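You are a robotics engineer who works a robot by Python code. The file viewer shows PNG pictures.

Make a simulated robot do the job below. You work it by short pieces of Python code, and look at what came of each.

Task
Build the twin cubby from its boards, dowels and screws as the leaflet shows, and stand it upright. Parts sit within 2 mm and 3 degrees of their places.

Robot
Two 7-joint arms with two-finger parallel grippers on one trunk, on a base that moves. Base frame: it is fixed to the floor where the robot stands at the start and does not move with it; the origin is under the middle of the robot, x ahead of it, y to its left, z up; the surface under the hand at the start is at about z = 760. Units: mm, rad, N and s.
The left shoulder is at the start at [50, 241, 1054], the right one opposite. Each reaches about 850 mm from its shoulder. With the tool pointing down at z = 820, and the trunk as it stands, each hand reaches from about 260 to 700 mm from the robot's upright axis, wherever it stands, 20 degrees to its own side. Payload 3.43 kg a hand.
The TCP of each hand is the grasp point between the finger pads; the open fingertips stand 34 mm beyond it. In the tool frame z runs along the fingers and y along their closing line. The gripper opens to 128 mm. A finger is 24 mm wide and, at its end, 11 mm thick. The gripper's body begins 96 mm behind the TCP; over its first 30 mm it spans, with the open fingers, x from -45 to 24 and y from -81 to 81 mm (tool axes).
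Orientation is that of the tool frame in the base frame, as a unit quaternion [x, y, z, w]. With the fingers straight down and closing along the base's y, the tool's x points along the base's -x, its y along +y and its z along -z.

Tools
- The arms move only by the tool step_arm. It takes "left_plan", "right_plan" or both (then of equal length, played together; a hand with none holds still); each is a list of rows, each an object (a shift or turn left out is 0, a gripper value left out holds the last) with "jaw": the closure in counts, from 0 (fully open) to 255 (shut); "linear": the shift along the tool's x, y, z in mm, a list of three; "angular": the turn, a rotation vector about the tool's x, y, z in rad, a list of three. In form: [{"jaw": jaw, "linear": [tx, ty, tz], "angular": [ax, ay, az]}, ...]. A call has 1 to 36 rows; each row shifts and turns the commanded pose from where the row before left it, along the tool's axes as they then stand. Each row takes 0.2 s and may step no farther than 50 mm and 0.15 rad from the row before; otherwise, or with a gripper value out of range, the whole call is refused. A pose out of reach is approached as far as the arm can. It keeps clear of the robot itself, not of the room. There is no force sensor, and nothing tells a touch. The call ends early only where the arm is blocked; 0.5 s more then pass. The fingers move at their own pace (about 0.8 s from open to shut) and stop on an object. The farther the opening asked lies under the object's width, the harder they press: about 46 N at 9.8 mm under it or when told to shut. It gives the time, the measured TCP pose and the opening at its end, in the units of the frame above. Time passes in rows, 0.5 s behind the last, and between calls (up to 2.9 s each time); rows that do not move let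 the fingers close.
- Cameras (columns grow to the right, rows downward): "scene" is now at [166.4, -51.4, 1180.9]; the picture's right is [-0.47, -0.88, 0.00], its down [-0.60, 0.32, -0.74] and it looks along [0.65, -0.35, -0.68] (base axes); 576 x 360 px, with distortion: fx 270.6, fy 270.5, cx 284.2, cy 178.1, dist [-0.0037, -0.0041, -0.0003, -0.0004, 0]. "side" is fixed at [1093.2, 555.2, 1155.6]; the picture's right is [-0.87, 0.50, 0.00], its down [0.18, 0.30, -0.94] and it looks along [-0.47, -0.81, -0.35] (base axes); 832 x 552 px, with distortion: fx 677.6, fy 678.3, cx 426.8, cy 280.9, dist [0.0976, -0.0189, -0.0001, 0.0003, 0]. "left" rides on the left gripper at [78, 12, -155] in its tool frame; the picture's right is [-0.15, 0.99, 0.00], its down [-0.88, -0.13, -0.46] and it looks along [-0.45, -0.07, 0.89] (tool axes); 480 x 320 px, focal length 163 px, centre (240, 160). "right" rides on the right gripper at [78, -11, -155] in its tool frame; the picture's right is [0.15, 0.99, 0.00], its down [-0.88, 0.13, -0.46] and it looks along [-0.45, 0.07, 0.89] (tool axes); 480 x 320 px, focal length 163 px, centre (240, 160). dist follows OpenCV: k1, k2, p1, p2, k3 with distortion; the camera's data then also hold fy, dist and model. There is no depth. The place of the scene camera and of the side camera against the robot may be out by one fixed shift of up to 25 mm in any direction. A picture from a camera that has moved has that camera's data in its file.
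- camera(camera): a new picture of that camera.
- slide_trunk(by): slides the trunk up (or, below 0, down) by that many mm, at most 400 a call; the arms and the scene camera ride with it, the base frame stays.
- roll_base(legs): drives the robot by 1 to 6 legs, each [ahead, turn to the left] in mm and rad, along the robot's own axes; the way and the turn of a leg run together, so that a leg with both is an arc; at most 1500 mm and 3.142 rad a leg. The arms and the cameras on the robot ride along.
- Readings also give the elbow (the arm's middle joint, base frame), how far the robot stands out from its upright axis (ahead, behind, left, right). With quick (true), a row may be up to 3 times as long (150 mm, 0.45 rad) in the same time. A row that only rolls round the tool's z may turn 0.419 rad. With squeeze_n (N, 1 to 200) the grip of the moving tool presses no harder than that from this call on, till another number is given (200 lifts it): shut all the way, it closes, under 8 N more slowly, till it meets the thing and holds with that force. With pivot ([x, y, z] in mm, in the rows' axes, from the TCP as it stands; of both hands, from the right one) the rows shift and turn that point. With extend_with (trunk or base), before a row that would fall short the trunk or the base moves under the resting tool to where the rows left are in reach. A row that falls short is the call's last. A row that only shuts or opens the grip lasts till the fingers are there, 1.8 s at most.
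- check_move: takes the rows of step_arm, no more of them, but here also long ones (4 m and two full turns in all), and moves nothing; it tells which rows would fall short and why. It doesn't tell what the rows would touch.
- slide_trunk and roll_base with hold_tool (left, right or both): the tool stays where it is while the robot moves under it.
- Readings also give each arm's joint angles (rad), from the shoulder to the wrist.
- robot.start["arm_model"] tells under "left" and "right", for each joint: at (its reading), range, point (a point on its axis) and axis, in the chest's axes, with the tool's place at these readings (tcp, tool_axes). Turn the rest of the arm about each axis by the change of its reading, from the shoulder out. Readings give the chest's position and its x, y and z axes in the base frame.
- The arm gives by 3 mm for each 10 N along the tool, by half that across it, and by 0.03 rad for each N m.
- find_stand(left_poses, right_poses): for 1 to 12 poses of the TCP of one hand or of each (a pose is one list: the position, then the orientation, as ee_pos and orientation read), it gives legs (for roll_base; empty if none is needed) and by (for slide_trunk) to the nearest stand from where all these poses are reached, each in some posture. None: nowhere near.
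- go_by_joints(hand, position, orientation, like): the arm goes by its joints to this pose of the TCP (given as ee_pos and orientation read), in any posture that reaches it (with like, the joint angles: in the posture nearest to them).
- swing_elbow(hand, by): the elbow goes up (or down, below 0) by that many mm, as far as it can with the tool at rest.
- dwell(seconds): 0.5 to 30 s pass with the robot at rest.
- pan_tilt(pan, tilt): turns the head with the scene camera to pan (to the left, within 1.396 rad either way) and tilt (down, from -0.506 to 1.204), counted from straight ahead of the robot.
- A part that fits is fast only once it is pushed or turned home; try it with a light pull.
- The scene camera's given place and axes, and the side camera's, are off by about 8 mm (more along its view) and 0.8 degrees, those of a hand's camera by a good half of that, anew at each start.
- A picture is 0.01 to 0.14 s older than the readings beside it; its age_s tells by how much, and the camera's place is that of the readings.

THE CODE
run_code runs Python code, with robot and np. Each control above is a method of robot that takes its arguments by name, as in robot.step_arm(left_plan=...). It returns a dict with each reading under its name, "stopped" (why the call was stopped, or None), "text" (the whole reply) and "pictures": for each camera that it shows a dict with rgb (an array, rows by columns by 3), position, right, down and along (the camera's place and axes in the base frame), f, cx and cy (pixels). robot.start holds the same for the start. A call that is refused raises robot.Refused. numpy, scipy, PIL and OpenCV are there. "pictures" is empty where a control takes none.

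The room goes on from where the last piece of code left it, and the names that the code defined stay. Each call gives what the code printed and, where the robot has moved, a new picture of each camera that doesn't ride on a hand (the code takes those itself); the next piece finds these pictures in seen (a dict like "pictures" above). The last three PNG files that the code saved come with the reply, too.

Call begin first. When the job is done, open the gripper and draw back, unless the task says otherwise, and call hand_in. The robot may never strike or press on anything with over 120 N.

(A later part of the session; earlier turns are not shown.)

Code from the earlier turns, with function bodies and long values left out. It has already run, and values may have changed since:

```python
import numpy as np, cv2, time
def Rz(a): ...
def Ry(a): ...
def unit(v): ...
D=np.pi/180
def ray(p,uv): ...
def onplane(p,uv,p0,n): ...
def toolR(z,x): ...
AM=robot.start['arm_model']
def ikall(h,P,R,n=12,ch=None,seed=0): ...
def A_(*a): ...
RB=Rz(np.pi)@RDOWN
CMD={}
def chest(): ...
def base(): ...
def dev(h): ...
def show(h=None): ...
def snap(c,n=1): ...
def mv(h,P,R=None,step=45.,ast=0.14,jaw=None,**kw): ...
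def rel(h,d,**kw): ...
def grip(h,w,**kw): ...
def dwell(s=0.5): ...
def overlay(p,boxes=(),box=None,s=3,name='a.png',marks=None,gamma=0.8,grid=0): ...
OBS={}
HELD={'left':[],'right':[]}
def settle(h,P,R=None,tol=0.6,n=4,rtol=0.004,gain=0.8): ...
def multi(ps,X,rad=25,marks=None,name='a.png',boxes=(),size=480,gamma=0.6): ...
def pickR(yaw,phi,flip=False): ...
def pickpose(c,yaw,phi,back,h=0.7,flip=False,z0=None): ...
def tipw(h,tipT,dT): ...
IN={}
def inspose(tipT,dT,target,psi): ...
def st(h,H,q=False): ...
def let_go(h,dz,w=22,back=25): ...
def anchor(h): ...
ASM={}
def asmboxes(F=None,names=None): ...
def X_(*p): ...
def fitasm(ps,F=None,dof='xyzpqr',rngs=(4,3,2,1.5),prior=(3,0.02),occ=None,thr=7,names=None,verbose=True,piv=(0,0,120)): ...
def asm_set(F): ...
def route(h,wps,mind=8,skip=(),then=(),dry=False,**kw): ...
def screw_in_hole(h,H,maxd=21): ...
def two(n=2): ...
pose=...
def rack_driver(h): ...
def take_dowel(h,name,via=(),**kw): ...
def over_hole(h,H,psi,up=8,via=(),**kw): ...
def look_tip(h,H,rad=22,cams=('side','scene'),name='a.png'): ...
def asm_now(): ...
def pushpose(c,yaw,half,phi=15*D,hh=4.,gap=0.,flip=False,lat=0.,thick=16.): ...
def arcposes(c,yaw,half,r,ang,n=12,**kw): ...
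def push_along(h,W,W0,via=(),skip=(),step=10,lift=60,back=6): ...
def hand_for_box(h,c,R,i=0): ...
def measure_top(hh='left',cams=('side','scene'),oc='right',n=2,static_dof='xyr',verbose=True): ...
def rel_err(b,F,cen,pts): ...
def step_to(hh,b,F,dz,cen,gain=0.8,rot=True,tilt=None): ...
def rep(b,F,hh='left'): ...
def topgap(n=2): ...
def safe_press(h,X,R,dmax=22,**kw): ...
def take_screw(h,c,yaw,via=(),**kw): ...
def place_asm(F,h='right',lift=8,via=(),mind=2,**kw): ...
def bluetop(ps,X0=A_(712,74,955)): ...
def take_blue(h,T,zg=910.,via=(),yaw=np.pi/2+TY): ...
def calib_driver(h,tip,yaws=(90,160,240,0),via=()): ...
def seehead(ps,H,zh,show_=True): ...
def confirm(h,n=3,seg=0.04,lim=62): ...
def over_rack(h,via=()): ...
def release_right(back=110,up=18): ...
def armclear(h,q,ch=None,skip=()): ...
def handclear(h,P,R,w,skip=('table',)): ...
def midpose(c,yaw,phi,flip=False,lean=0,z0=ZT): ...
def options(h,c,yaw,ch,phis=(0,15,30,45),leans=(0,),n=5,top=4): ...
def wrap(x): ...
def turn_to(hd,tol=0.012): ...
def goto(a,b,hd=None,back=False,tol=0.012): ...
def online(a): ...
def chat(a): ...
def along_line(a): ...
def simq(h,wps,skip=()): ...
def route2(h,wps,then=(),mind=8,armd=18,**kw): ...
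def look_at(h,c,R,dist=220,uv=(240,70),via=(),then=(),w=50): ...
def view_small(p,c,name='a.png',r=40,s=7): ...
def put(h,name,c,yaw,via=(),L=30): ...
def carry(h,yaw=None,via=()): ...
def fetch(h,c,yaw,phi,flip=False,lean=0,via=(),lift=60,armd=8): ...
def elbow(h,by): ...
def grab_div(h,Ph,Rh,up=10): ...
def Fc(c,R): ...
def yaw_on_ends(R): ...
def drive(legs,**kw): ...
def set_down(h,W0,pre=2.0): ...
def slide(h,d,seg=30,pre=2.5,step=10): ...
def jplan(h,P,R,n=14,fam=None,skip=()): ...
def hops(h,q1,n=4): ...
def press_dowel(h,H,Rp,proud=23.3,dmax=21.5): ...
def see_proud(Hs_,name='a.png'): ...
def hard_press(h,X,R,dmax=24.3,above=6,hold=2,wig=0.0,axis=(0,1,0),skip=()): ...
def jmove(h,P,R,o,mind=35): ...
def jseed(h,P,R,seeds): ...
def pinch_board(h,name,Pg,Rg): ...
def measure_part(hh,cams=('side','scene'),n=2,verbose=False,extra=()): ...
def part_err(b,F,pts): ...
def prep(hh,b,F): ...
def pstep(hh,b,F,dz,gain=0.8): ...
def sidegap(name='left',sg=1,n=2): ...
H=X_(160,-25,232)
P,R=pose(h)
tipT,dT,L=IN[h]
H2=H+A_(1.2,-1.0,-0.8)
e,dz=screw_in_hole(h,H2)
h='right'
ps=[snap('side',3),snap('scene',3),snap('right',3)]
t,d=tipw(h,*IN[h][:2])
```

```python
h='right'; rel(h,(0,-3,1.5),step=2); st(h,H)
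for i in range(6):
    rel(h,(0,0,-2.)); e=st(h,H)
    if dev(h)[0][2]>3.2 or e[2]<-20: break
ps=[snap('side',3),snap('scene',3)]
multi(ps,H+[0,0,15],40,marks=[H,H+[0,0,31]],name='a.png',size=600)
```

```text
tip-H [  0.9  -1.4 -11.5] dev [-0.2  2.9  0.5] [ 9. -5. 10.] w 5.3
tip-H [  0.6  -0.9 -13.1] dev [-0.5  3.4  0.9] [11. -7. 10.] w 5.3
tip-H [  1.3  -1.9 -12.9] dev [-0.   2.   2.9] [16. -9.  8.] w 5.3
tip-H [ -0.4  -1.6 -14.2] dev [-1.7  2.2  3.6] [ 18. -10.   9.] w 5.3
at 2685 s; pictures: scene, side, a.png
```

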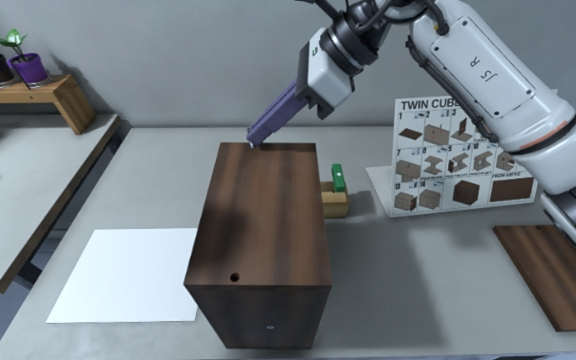

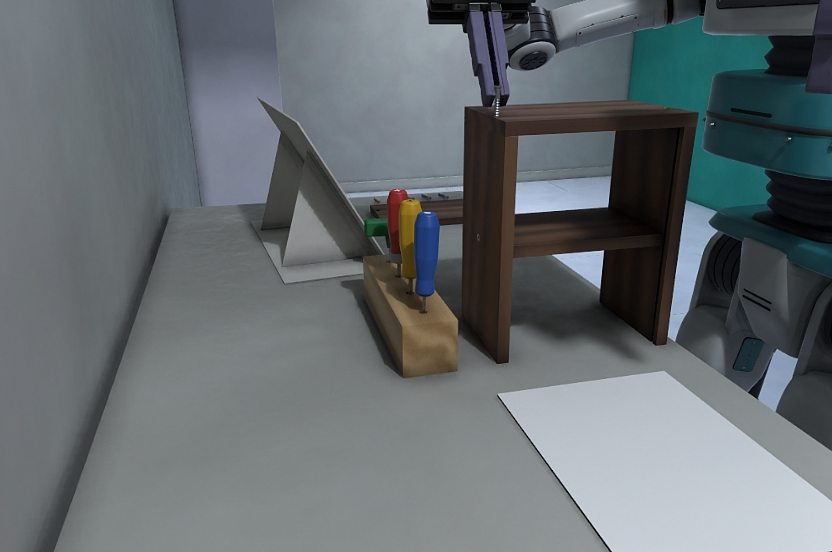

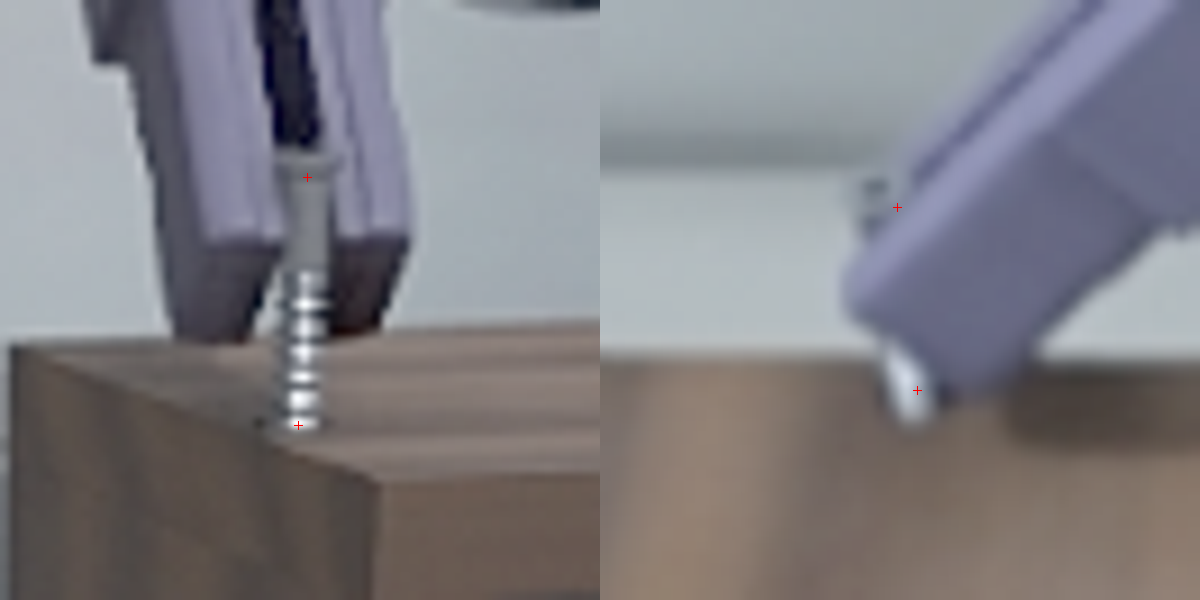

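```python
h='right'; rel(h,(-1,1,2.),step=2); grip(h,9); dwell(0.5); grip(h,22)
let_go(h,0); anchor(h); rel(h,(0,-10,20)); anchor(h)
ps=[snap('side',3),snap('scene',3)]; F=fitasm(ps,dof='xyr'); asm_set(F); H=X_(160,-25,232)
multi(ps,H+[0,0,15],30,marks=[H,H+[0,0,31]],name='a.png',size=600)
```

```text
fitasm n [513, 307] med 0.13 inl 0.99 dx [ 0.2 -0.6 -0.3]
at 2690 s; pictures: scene, side, a.png
```

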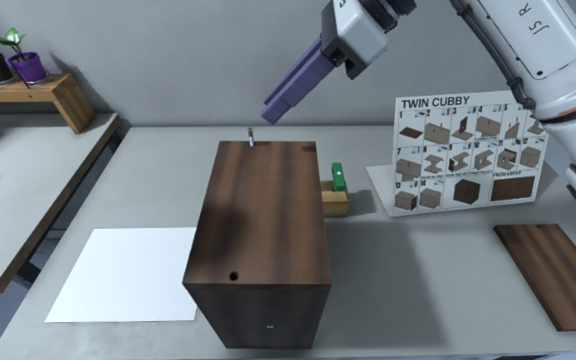

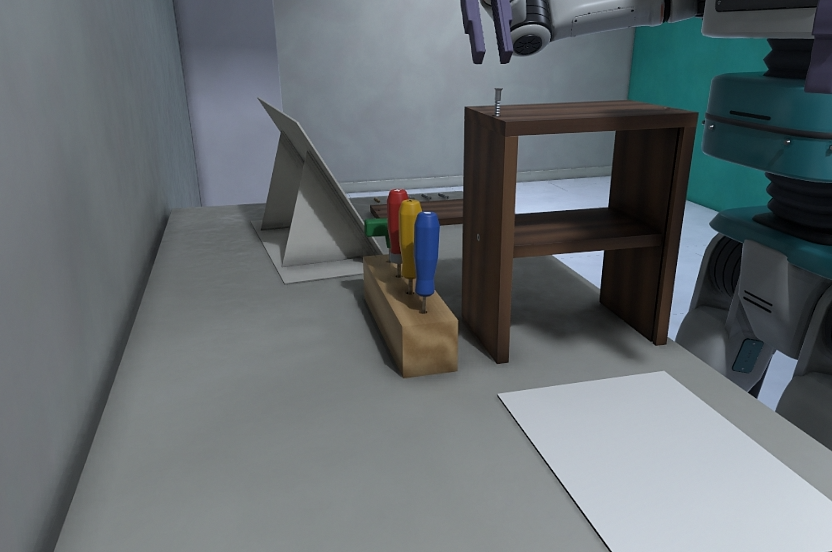

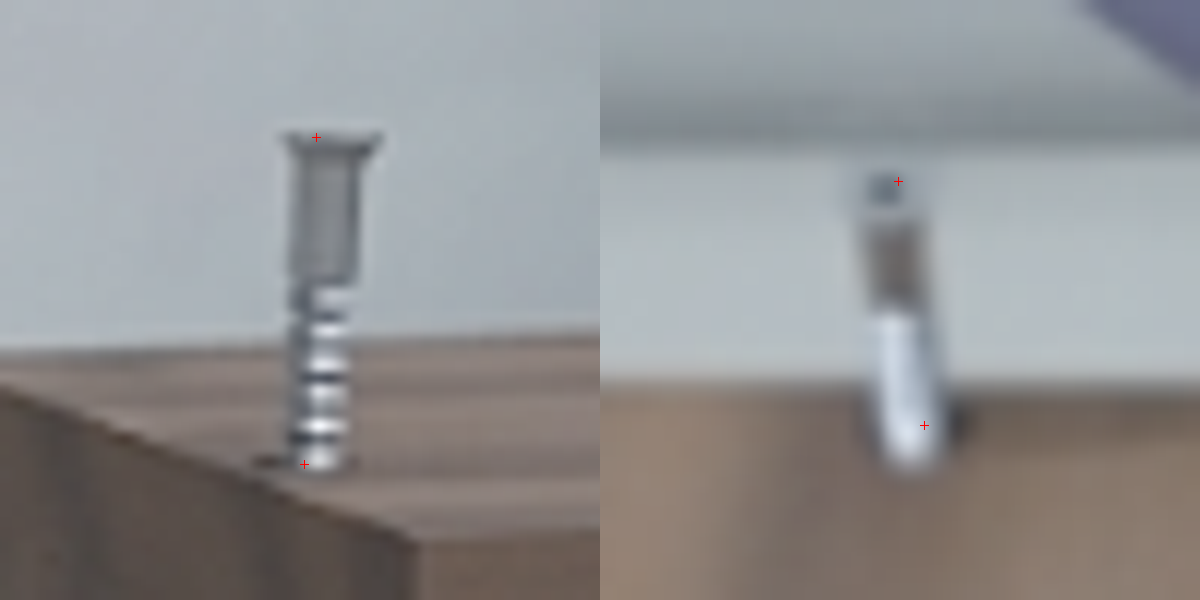

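```python
h='right'; anchor(h); OBS['screwF']=(H+[0,0,15.5],np.eye(3),A_(5,5,15.5))
def to_store(c,yaw):
    P,R=pickpose(c,yaw,50*D,15,flip=True)
    Rn=CMD[h][1]
    route2(h,[(A_(520,-250,1160),Rn),(A_(480,-420,950),Rz(30*D)@RB),(A_(440,-650,900),pickR(-81*D,15*D,True))],then=[(P+[0,0,70],R),(P+[0,0,5],R)])
def fixscrew(h,a=4.5*D):
    tipT,dT,L=IN[h]; d2=Ry(-a)@dT; IN[h]=(tipT+40*(d2-dT),d2,L); print(IN[h]); HELD[h]=[(IN[h][0]-d2*20,toolR(d2,[0,1,0]),A_(4,4,20))]
c=A_(446.7,-795.3); to_store(c,-80.5*D); OBS.pop('s4',None)
w=take_screw(h,c,-80.5*D); show(h); fixscrew(h)
p=snap('right',2); overlay(p,s=2.5,name='a.png',marks=[tipw(h,*IN[h][:2])[0]])
```

```text
arm (87, 'wrist', 'S2') now (248, 'wrist', 'S2') q [ 0.55  1.6  -0.87  1.55 -1.81  1.21 -1.7 ]
picked w 5.2 5.2 tipT [-16.6   0.   62.1] [-0.64  0.    0.77]
right p [ 440.9 -762.   831.4] x [-0.11  0.63 -0.77] z [ 0.12 -0.76 -0.64] w 5.2 q [ 0.38  1.41 -1.    1.38 -2.68  1.02 -1.18] elb [ 174. -543. 1161.] dev [-1.6  1.9 -0.7] [ 0. -3. -2.]mrad
(array([-18.91,   0.  ,  59.99]), array([-0.7 ,  0.  ,  0.71]), 50)
at 2704 s; pictures: scene, side, a.png
```

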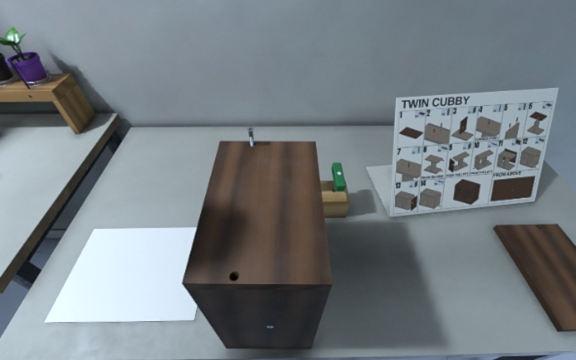

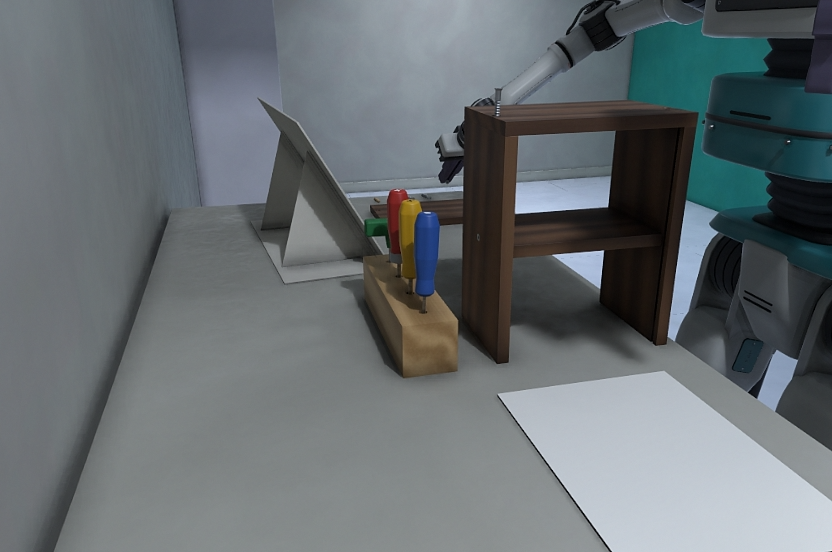

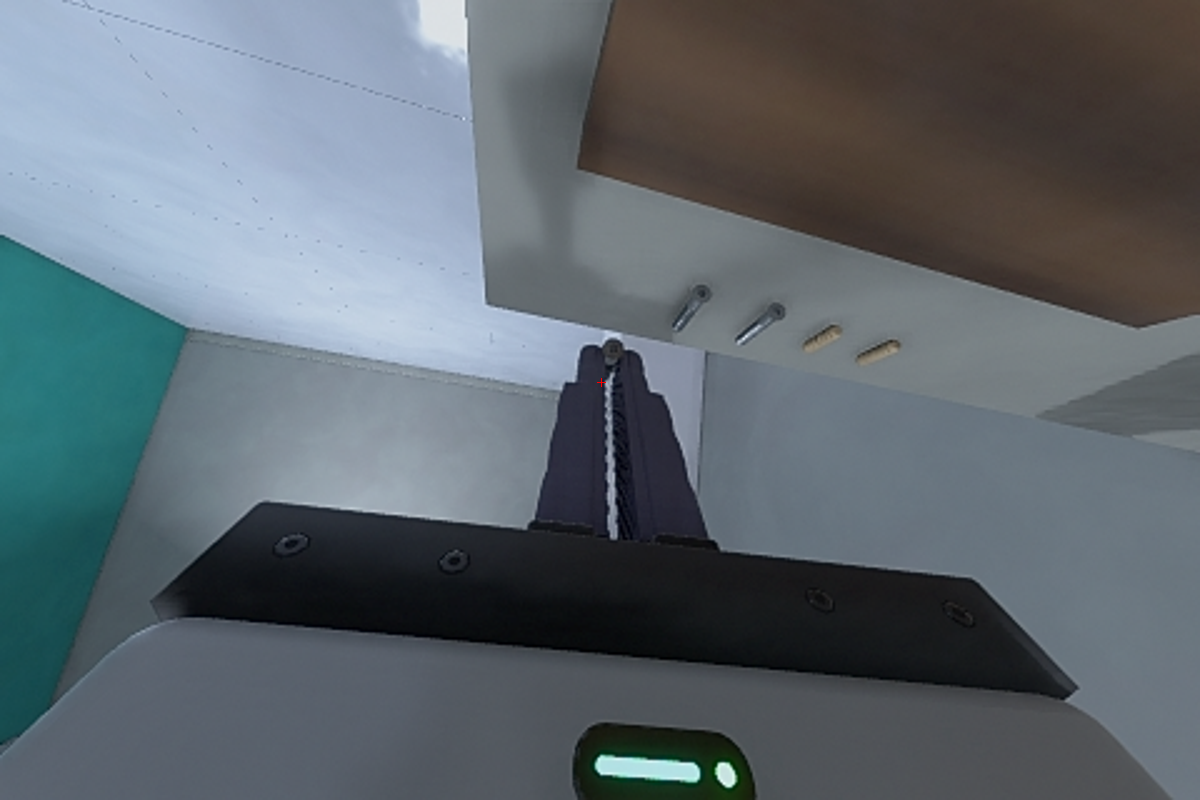

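```python
h='right'; anchor(h); H=X_(160,-25,8); print(H)
tipT,dT,L=IN[h]
P,R=inspose(tipT,dT,H,100*D)
route2(h,[(A_(440,-650,900),pickR(-81*D,15*D,True)),(A_(480,-420,950),Rz(30*D)@RB)],then=[(A_(470,-250,1160),R),(P+[0,0,60],R)])
P,R=over_hole(h,H,100*D,up=5,via=[(A_(470,-250,1160),R)]); show(h); st(h,H)
ps=[snap('side',3),snap('scene',3)]; t,d=tipw(h,*IN[h][:2])
multi(ps,H+[0,0,20],35,marks=[H,t,t-d*25,t-d*50],name='a.png',size=700)
```

```text
[ 387.33   47.3  1063.5 ]
arm (193, 'wrist', 'S2') now (285, 'upper', 'asm_left') q [ 0.76  1.33 -0.75  1.91 -1.73  1.65 -0.04]
right p [ 392.    18.8 1123.4] x [-0.12  0.71  0.7 ] z [-0.12  0.69 -0.72] w 5.2 q [ 1.18  0.54 -0.87  2.22 -1.43  1.4  -0.16] elb [ 395. -390. 1128.] dev [-4.1 -3.3 -0.6] [ 2. -3. -1.]mrad
tip-H [-0.1 -0.5  3.7] dev [-4.1 -3.3 -0.6] [ 2. -3. -1.] w 5.2
at 2714 s; pictures: scene, side, a.png
```

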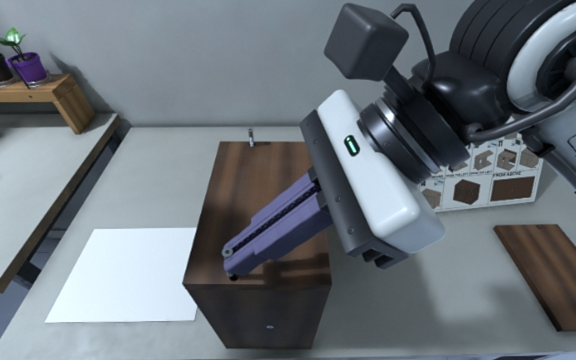

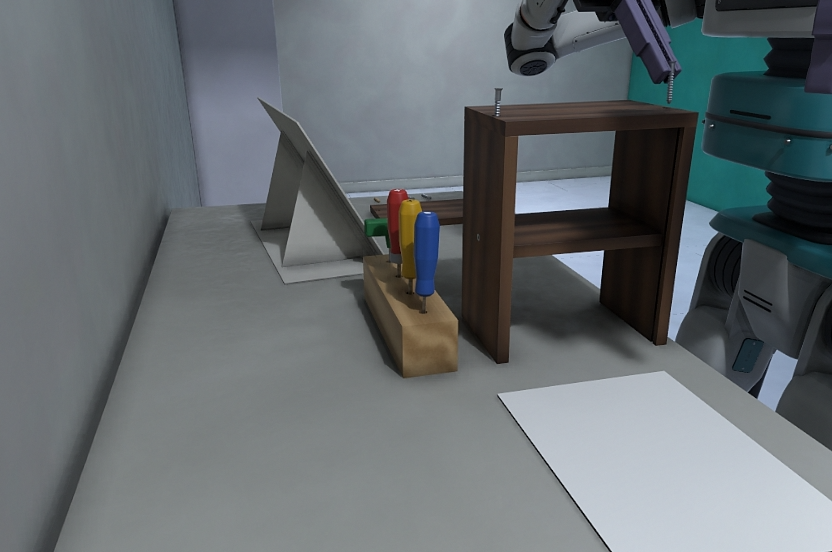

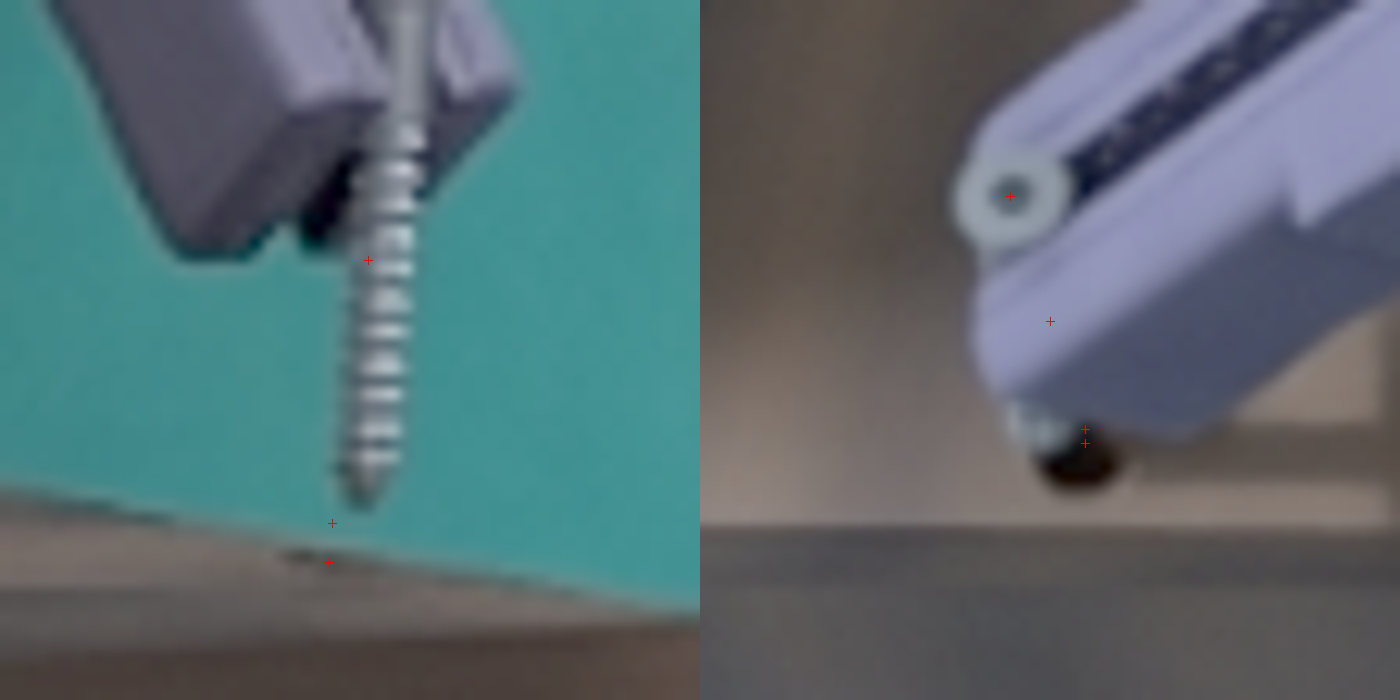

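```python
h='right'; HELD[h]=[]; P,R=pose(h); tipT,dT,L=IN[h]
IN[h]=(tipT+R.T@A_(-0.6,3.8,1.3),Ry(5*D)@dT,L); anchor(h)
P,R=inspose(*IN[h][:2],H+[0,0,5],100*D); mv(h,P,R,step=5); settle(h,P,R,tol=0.7); st(h,H)
ps=[snap('side',3),snap('scene',3)]; t,d=tipw(h,*IN[h][:2])
multi(ps,H+[0,0,20],35,marks=[H,t,t-d*25,t-d*50],name='a.png',size=700)
```

```text
tip-H [ 0.7 -0.6  3.6] dev [0.6 1.3 0.1] [1. 4. 6.] w 5.2
at 2717 s; pictures: scene, side, a.png
```

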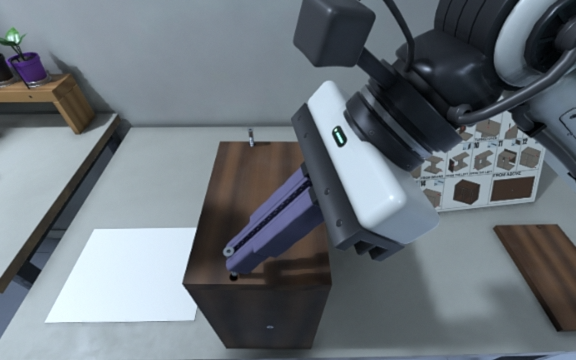

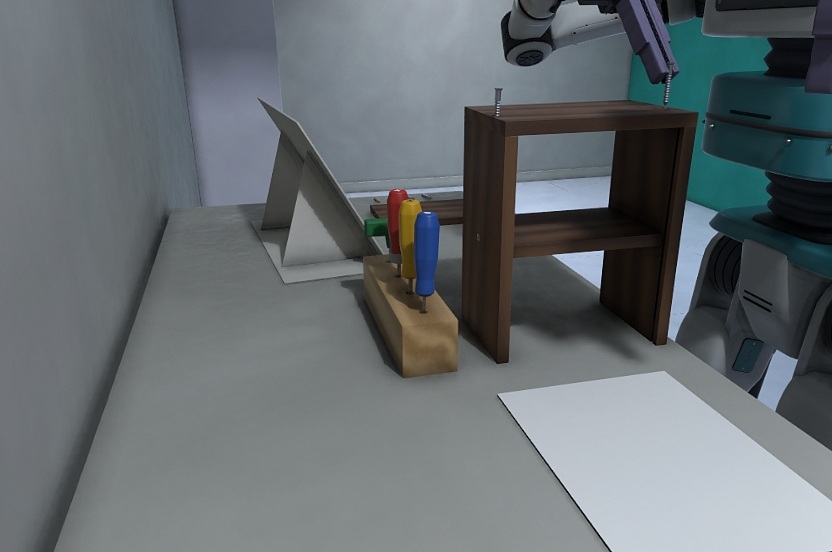

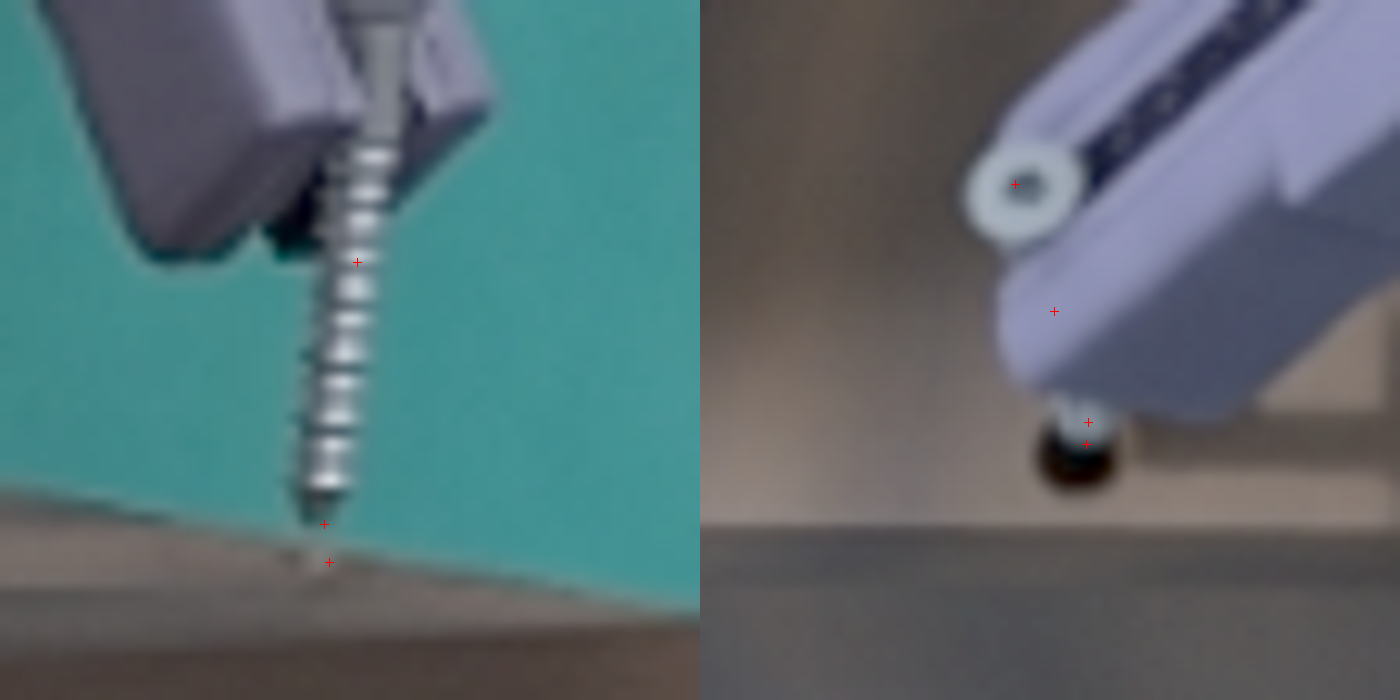

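```python
h='right'
e,dz=screw_in_hole(h,H+A_(-0.7,0.3,0))
if e[2]<-10:
    rel(h,(0,0,max(0,dz-1)),step=2); grip(h,9); dwell(0.5); let_go(h,0); anchor(h); rel(h,(0,-25,15)); anchor(h)
ps=[snap('side',3),snap('scene',3)]; F=fitasm(ps,dof='xyr'); asm_set(F); H=X_(160,-25,8)
multi(ps,H+[0,0,15],30,marks=[H,H+[0,0,31]],name='a.png',size=600)
```

```text
[[-0.2, 0.1, 1.4, 0.1], [-0.2, 1.6, -0.9, 0.0], [0.8, 0.9, -3.4, -0.3], [-0.2, 0.3, -4.5, 0.7], [-0.4, 0.5, -4.3, 3.0]]
fitasm n [513, 269] med 0.12 inl 0.99 dx [-0.  -0.1 -0.1]
at 2721 s; pictures: scene, side, a.png
```

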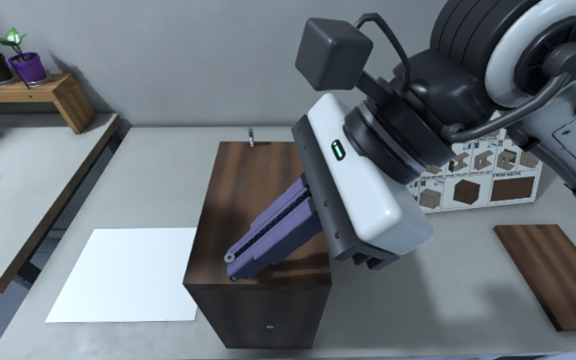

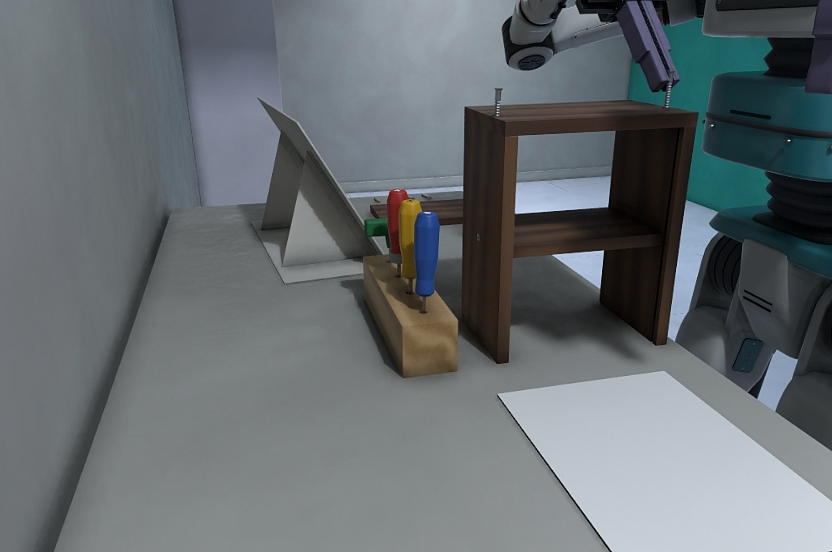

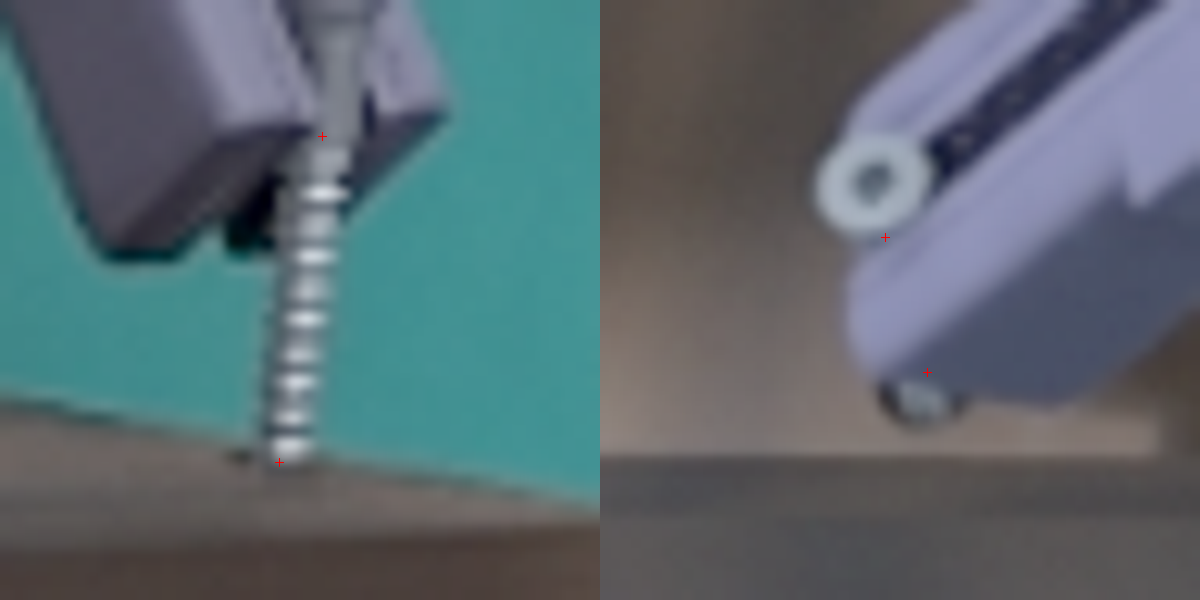

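```python
h='right'; rel(h,(1.2,-0.3,2.5),step=2); st(h,H)
for i in range(10):
    rel(h,(0,0,-2.)); e=st(h,H)
    if dev(h)[0][2]>4 or e[2]<-19: break
ps=[snap('side',3),snap('scene',3)]
multi(ps,H+[0,0,15],30,marks=[H,H+[0,0,31]],name='a.png',size=600)
```

```text
tip-H [-1.1  0.9 -4.3] dev [-0.7  2.5  1.1] [6. 5. 7.] w 5.2
tip-H [-1.   0.8 -4.3] dev [-0.6  2.5  3.1] [6. 5. 7.] w 5.2
tip-H [ 1.3  1.8 -7.2] dev [1.6 3.2 2.1] [10.  4.  4.] w 5.2
tip-H [  0.7  -0.6 -12.5] dev [ 1.   1.2 -1. ] [3. 4. 6.] w 5.2
tip-H [  0.2  -0.  -14.5] dev [ 0.5  2.  -0.9] [1. 4. 6.] w 5.2
tip-H [  0.1  -0.2 -14.8] dev [0.6 1.7 0.7] [ 3.  6. 10.] w 5.2
tip-H [ -0.4  -0.4 -16.4] dev [0.1 1.2 1. ] [6. 7. 8.] w 5.2
tip-H [  0.1  -0.9 -16.7] dev [0.7 0.8 2.7] [6. 7. 8.] w 5.2
tip-H [  0.2  -0.8 -16.9] dev [0.6 0.7 4.4] [9. 5. 7.] w 5.2
at 2726 s; pictures: scene, side, a.png
```

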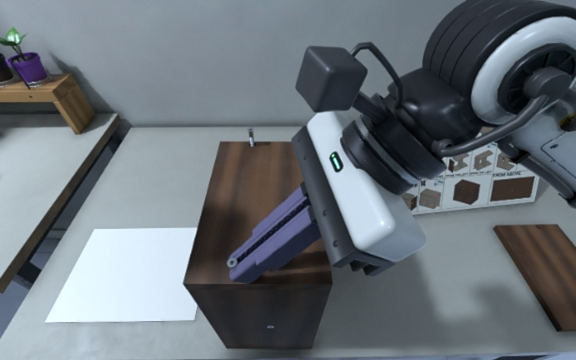

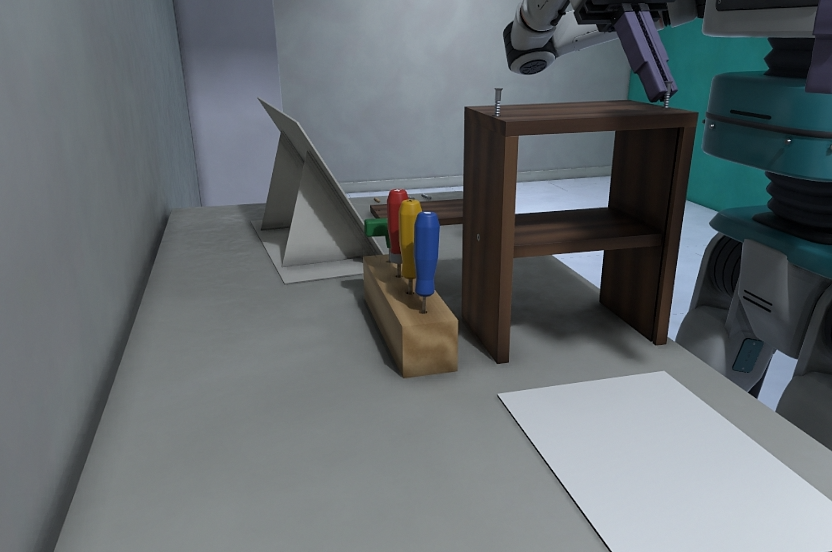

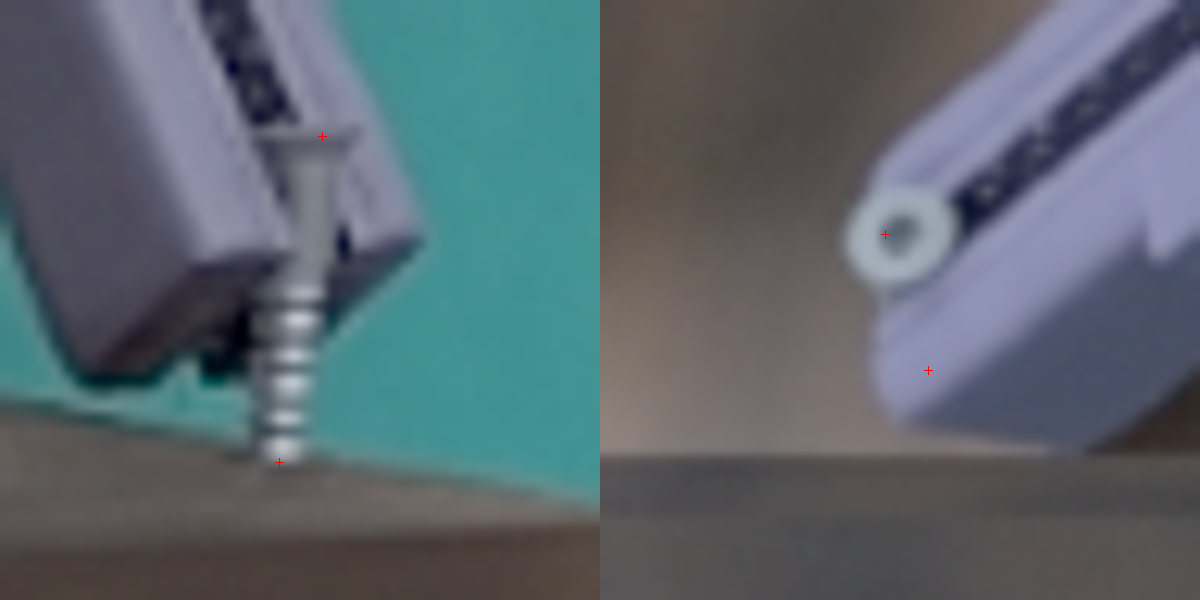

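```python
h='right'; rel(h,(0,0,3.5),step=2); grip(h,9); dwell(0.5); let_go(h,0); anchor(h); rel(h,(0,-40,15)); anchor(h)
ps=[snap('side',3),snap('scene',3)]; F=fitasm(ps,dof='xyr'); asm_set(F); HN=X_(160,-25,8); HF=X_(160,-25,232)
OBS['screwN']=(HN+[0,0,15.5],np.eye(3),A_(5,5,15.5))
multi(ps,HN+[0,0,15],30,marks=[HN,HN+[0,0,31]],name='a.png',size=500)
c0,Rc=chest()
for dx in (295,330,365,400,440,480,520):
    out=[]
    for z in (1250,1206):
        P=A_(c0[0]+dx,47,z); R=Rz(150*D)@RB
        o=ikall('left',P,R,n=8,ch=(A_(c0[0],c0[1],1225),Rc))
        o=[x for x in o if x[0][4]>0 and x[0][5]<0] or o
        if o:
            q=o[0][0]; rg=np.array(AM['left']['range']); m=np.minimum(q-rg[:,0],rg[:,1]-q)[:6].min(); out.append('%s m%.2f elb %s'%(q.round(2),m,(o[0][3]-[c0[0],0,0]).round(0)))
        else: out.append('none')
    print(dx,out)
```

```text
fitasm n [512, 293] med 0.15 inl 0.98 dx [0.  0.2 0.3]
295 ['[ 2.33  0.4  -1.51  1.82 -0.79  1.72 -2.15] m0.29 elb [ 264.  340. 1428.]', '[ 2.26  0.42 -1.53  1.94 -0.87  1.64 -2.1 ] m0.37 elb [ 279.  345. 1410.]']
330 ['[ 2.32  0.38 -1.56  1.73 -0.84  1.73 -2.25] m0.28 elb [ 270.  335. 1425.]', '[ 2.24  0.41 -1.58  1.84 -0.91  1.65 -2.2 ] m0.36 elb [ 283.  342. 1406.]']
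365 ['[ 2.3   0.36 -1.61  1.62 -0.88  1.74 -2.35] m0.26 elb [ 276.  327. 1422.]', '[ 2.22  0.38 -1.62  1.73 -0.95  1.67 -2.3 ] m0.34 elb [ 289.  335. 1402.]']
400 ['[ 2.27  0.32 -1.65  1.49 -0.92  1.76 -2.45] m0.25 elb [ 284.  316. 1417.]', '[ 2.19  0.35 -1.66  1.6  -0.98  1.68 -2.39] m0.32 elb [ 296.  326. 1397.]']
440 ['[ 2.24  0.26 -1.69  1.33 -0.96  1.78 -2.56] m0.22 elb [ 294.  299. 1411.]', '[ 2.16  0.3  -1.69  1.44 -1.02  1.71 -2.51] m0.30 elb [ 305.  311. 1391.]']
480 ['[ 2.2   0.19 -1.71  1.13 -1.    1.82 -2.69] m0.19 elb [ 304.  276. 1403.]', '[ 2.12  0.24 -1.71  1.26 -1.06  1.74 -2.63] m0.27 elb [ 315.  291. 1383.]']
520 ['[ 2.14  0.09 -1.72  0.88 -1.06  1.86 -2.84] m0.15 elb [ 315.  245. 1391.]', '[ 2.08  0.15 -1.71  1.03 -1.11  1.77 -2.77] m0.23 elb [ 324.  265. 1373.]']
at 2731 s; pictures: scene, side, a.png
```

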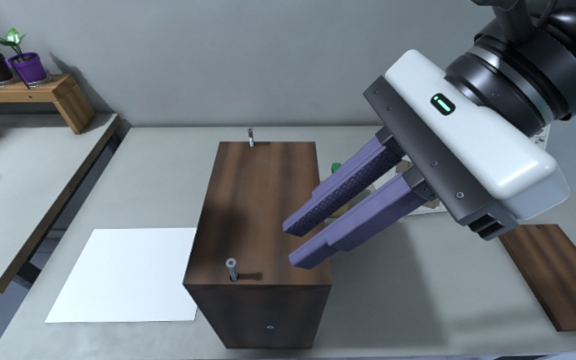

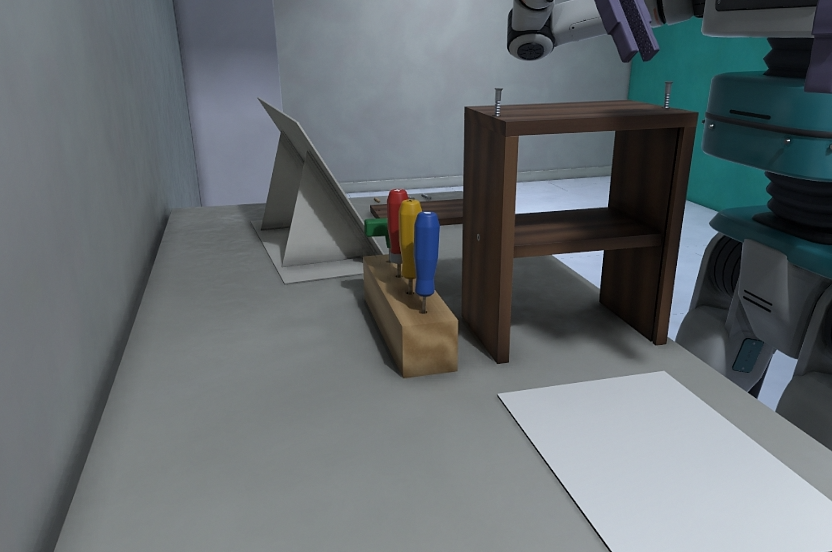

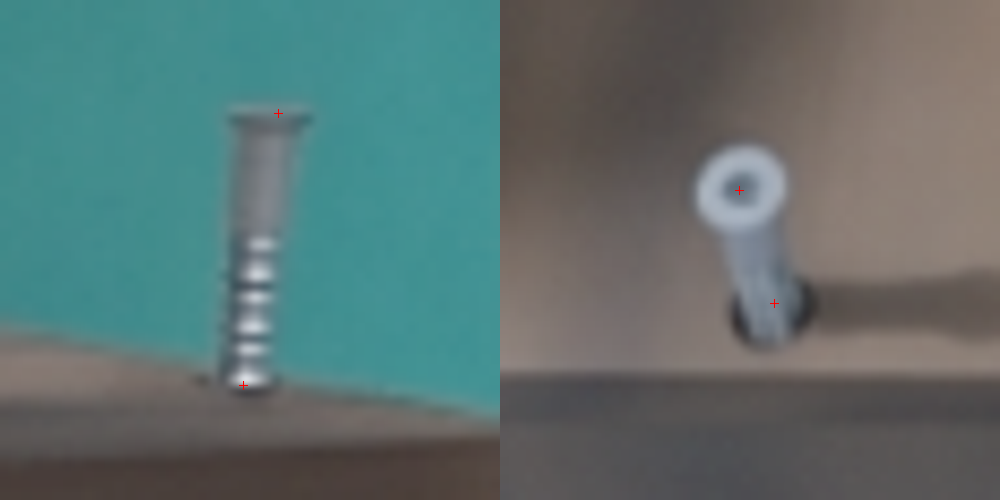

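```python
h='right'; anchor(h); c,Rc=ASM['F']
Rh=toolR(-Rc[:,1],Rc[:,2]); Ph=X_(0,30,120); print(Ph,Rh.round(2))
grip(h,50)
P1=Ph-Rh[:,2]*150+[-60,0,10]
w=route(h,[(A_(420,-180,1140),CMD[h][1]),(P1,Rh)],then=[(Ph,Rh)],dry=True); print(w is not None)
route2(h,[(A_(420,-180,1140),CMD[h][1]),(P1,Rh)],then=[(Ph,Rh)]); show()
```

```text
[499.05  -8.31 903.5 ] [[ 1.  0.  0.]
 [-0. -0.  1.]
 [ 0. -1. -0.]]
True
arm (81, 'wrist', 'asm_div') now (104, 'wrist', 'table') q [ 0.18  0.98 -0.72  1.61 -0.48  1.16 -0.43]
left p [ 431.   333.  1139.7] x [ 0.35 -0.94  0.  ] z [ 0. -0. -1.] w 0.1 q [ 1.95  1.31 -1.44  2.09 -1.22  1.94 -0.35] elb [ 237.  535. 1257.] dev [ 2.  -1.3  0.2] [-0.  0. 10.]mrad
right p [ 437.  -156.   914.4] x [ 1.   -0.01 -0.01] z [ 0.01  1.   -0.  ] w 50.6 q [ 0.18  0.98 -0.72  1.61 -0.48  1.16 -0.43] elb [ 184. -493. 1040.] dev [0. 0. 0.] [0. 0. 0.]mrad
t 2736.0 base [91.64  3.45 -0.01] chestz 1218.2 stopped None
at 2736 s; pictures: scene, side
```

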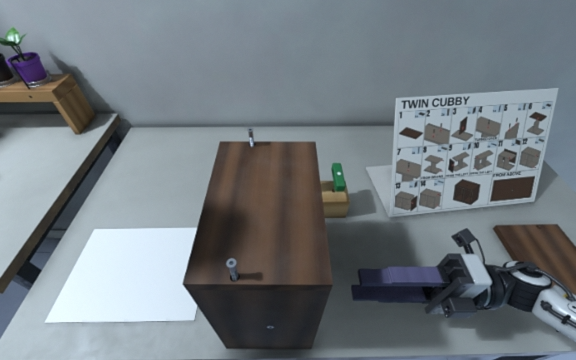

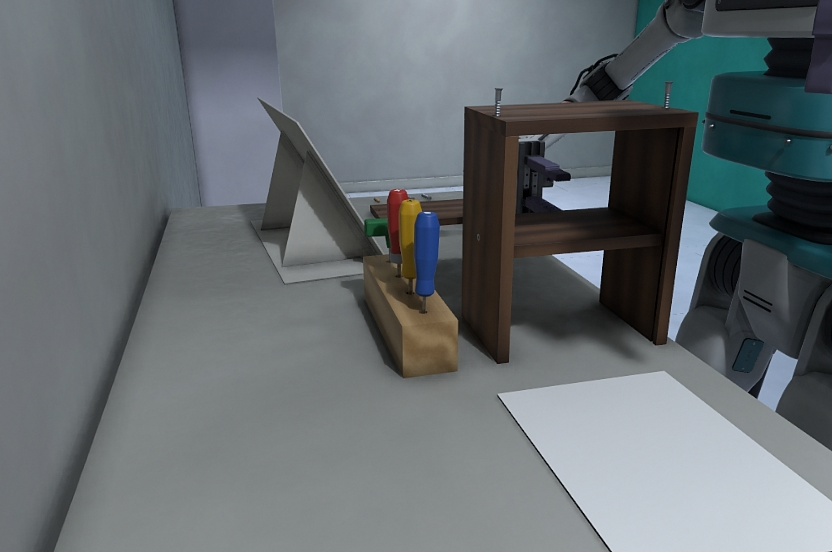

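```python
p=snap('side',2); B=base()
for nm,uv in (('waist',(703,120)),('chest',(703,25)),('hip',(707,220)),('leg',(679,335))):
    r=ray(p,uv)[0]; o=p['position']; n=unit([-r[1],r[0],0]); 
    t=((A_(B[0],B[1],0)-o)[:2]@r[:2])/(r[:2]@r[:2]); print(nm,n.round(2),((o-A_(B[0],B[1],0))@n).round(0),'z',(o+r*t)[2].round(0))
pr=snap('right',2); overlay(pr,s=2,name='b.png')
overlay(p,box=(600,0,832,400),s=3,name='a.png',boxes=[(A_(B[0],B[1],1050),np.eye(3),A_(130,130,50))])
```

```text
waist [ 0.81 -0.58  0.  ] 171.0 z 1024.0
chest [ 0.82 -0.57  0.  ] 190.0 z 1156.0
hip [ 0.8 -0.6  0. ] 144.0 z 870.0
leg [ 0.81 -0.59  0.  ] 161.0 z 667.0
at 2736 s; pictures: b.png, a.png
```

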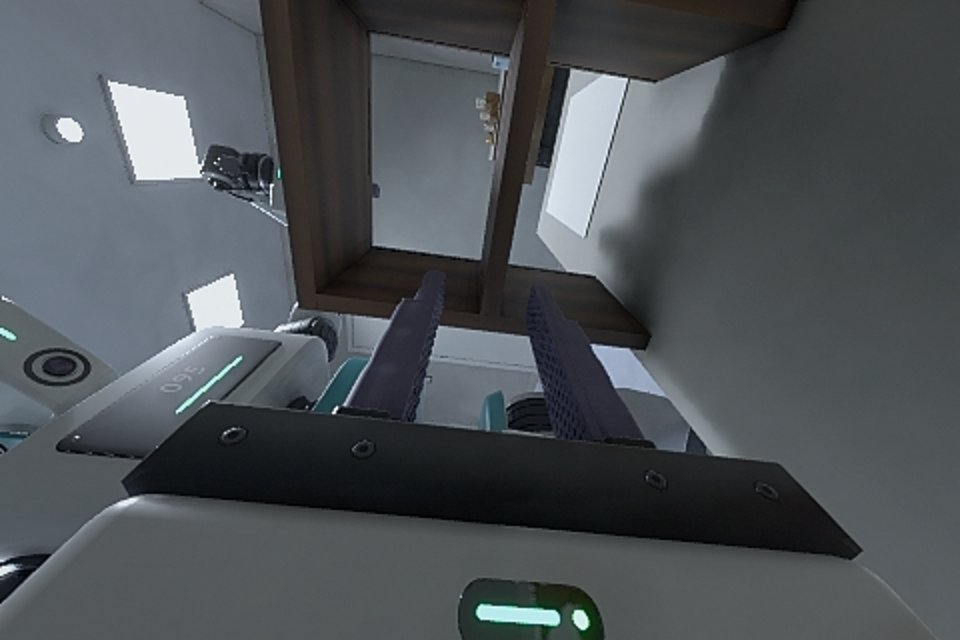

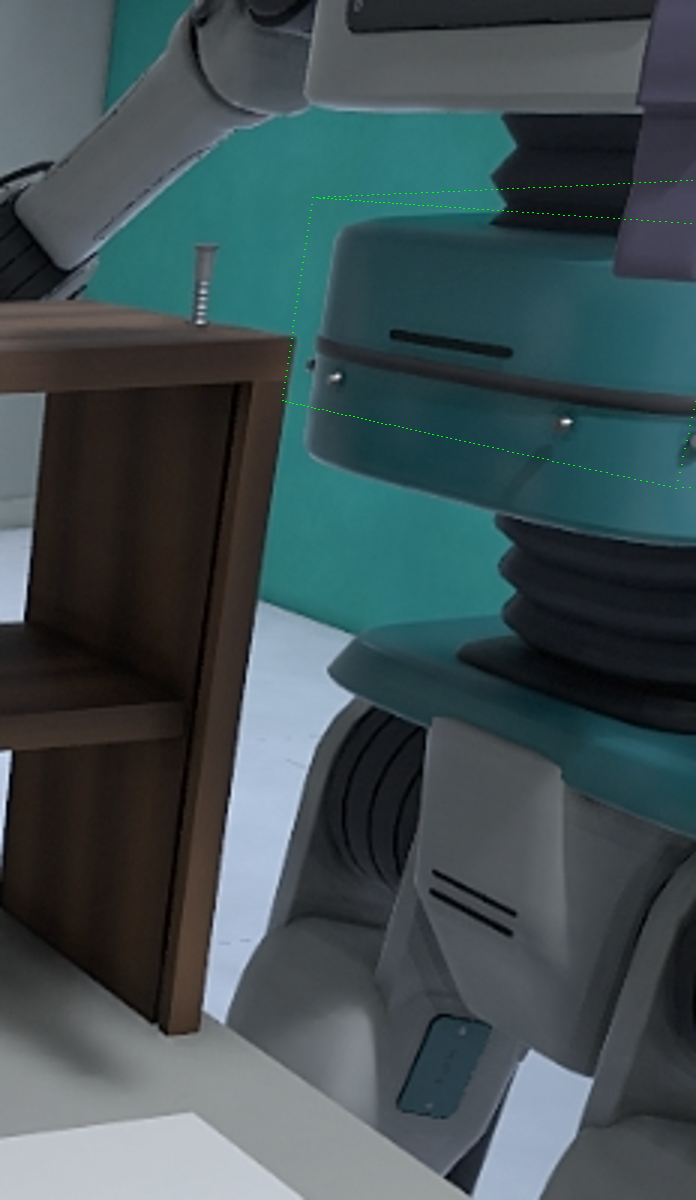

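```python
X=onplane(p,(750.5,114.5),A_(0,B[1]-2,0),(0,1,0)); print('waist front',X-[B[0],0,0])
assert X[0]-B[0]<165
drive([[175-B[0],0]]); show()
ps=two(2); F=fitasm(ps,dof='xyr',verbose=True)
T,res_=bluetop([ps[0],snap('left',2)]) if False else (None,None)
overlay(ps[1],asmboxes(),s=2,name='b.png'); overlay(ps[0],asmboxes(),s=1.3,name='a.png')
```

```text
waist front [ 137.11    1.45 1042.35]
base [172.56  -2.13  -0.01] 
left p [ 513.6  332.  1140.1] x [ 0.35 -0.94  0.  ] z [ 0. -0. -1.] w 0.1 q [ 1.95  1.31 -1.44  2.09 -1.22  1.94 -0.35] elb [ 320.  532. 1258.] dev [0. 0. 0.] [0. 0. 0.]mrad
right p [ 521.  -157.4  915. ] x [ 1.   -0.01 -0.  ] z [ 0.01  1.   -0.01] w 50.6 q [ 0.18  0.99 -0.72  1.62 -0.48  1.16 -0.43] elb [ 268. -495. 1045.] dev [0. 0. 0.] [0. 0. 0.]mrad
t 2737.4 base [172.56  -2.13  -0.01] chestz 1219.8 stopped None
fitasm n [507, 121] med 0.12 inl 0.99 dx [-0.2 -0.5 -0. ]
at 2737 s; pictures: scene, side, b.png, a.png
```

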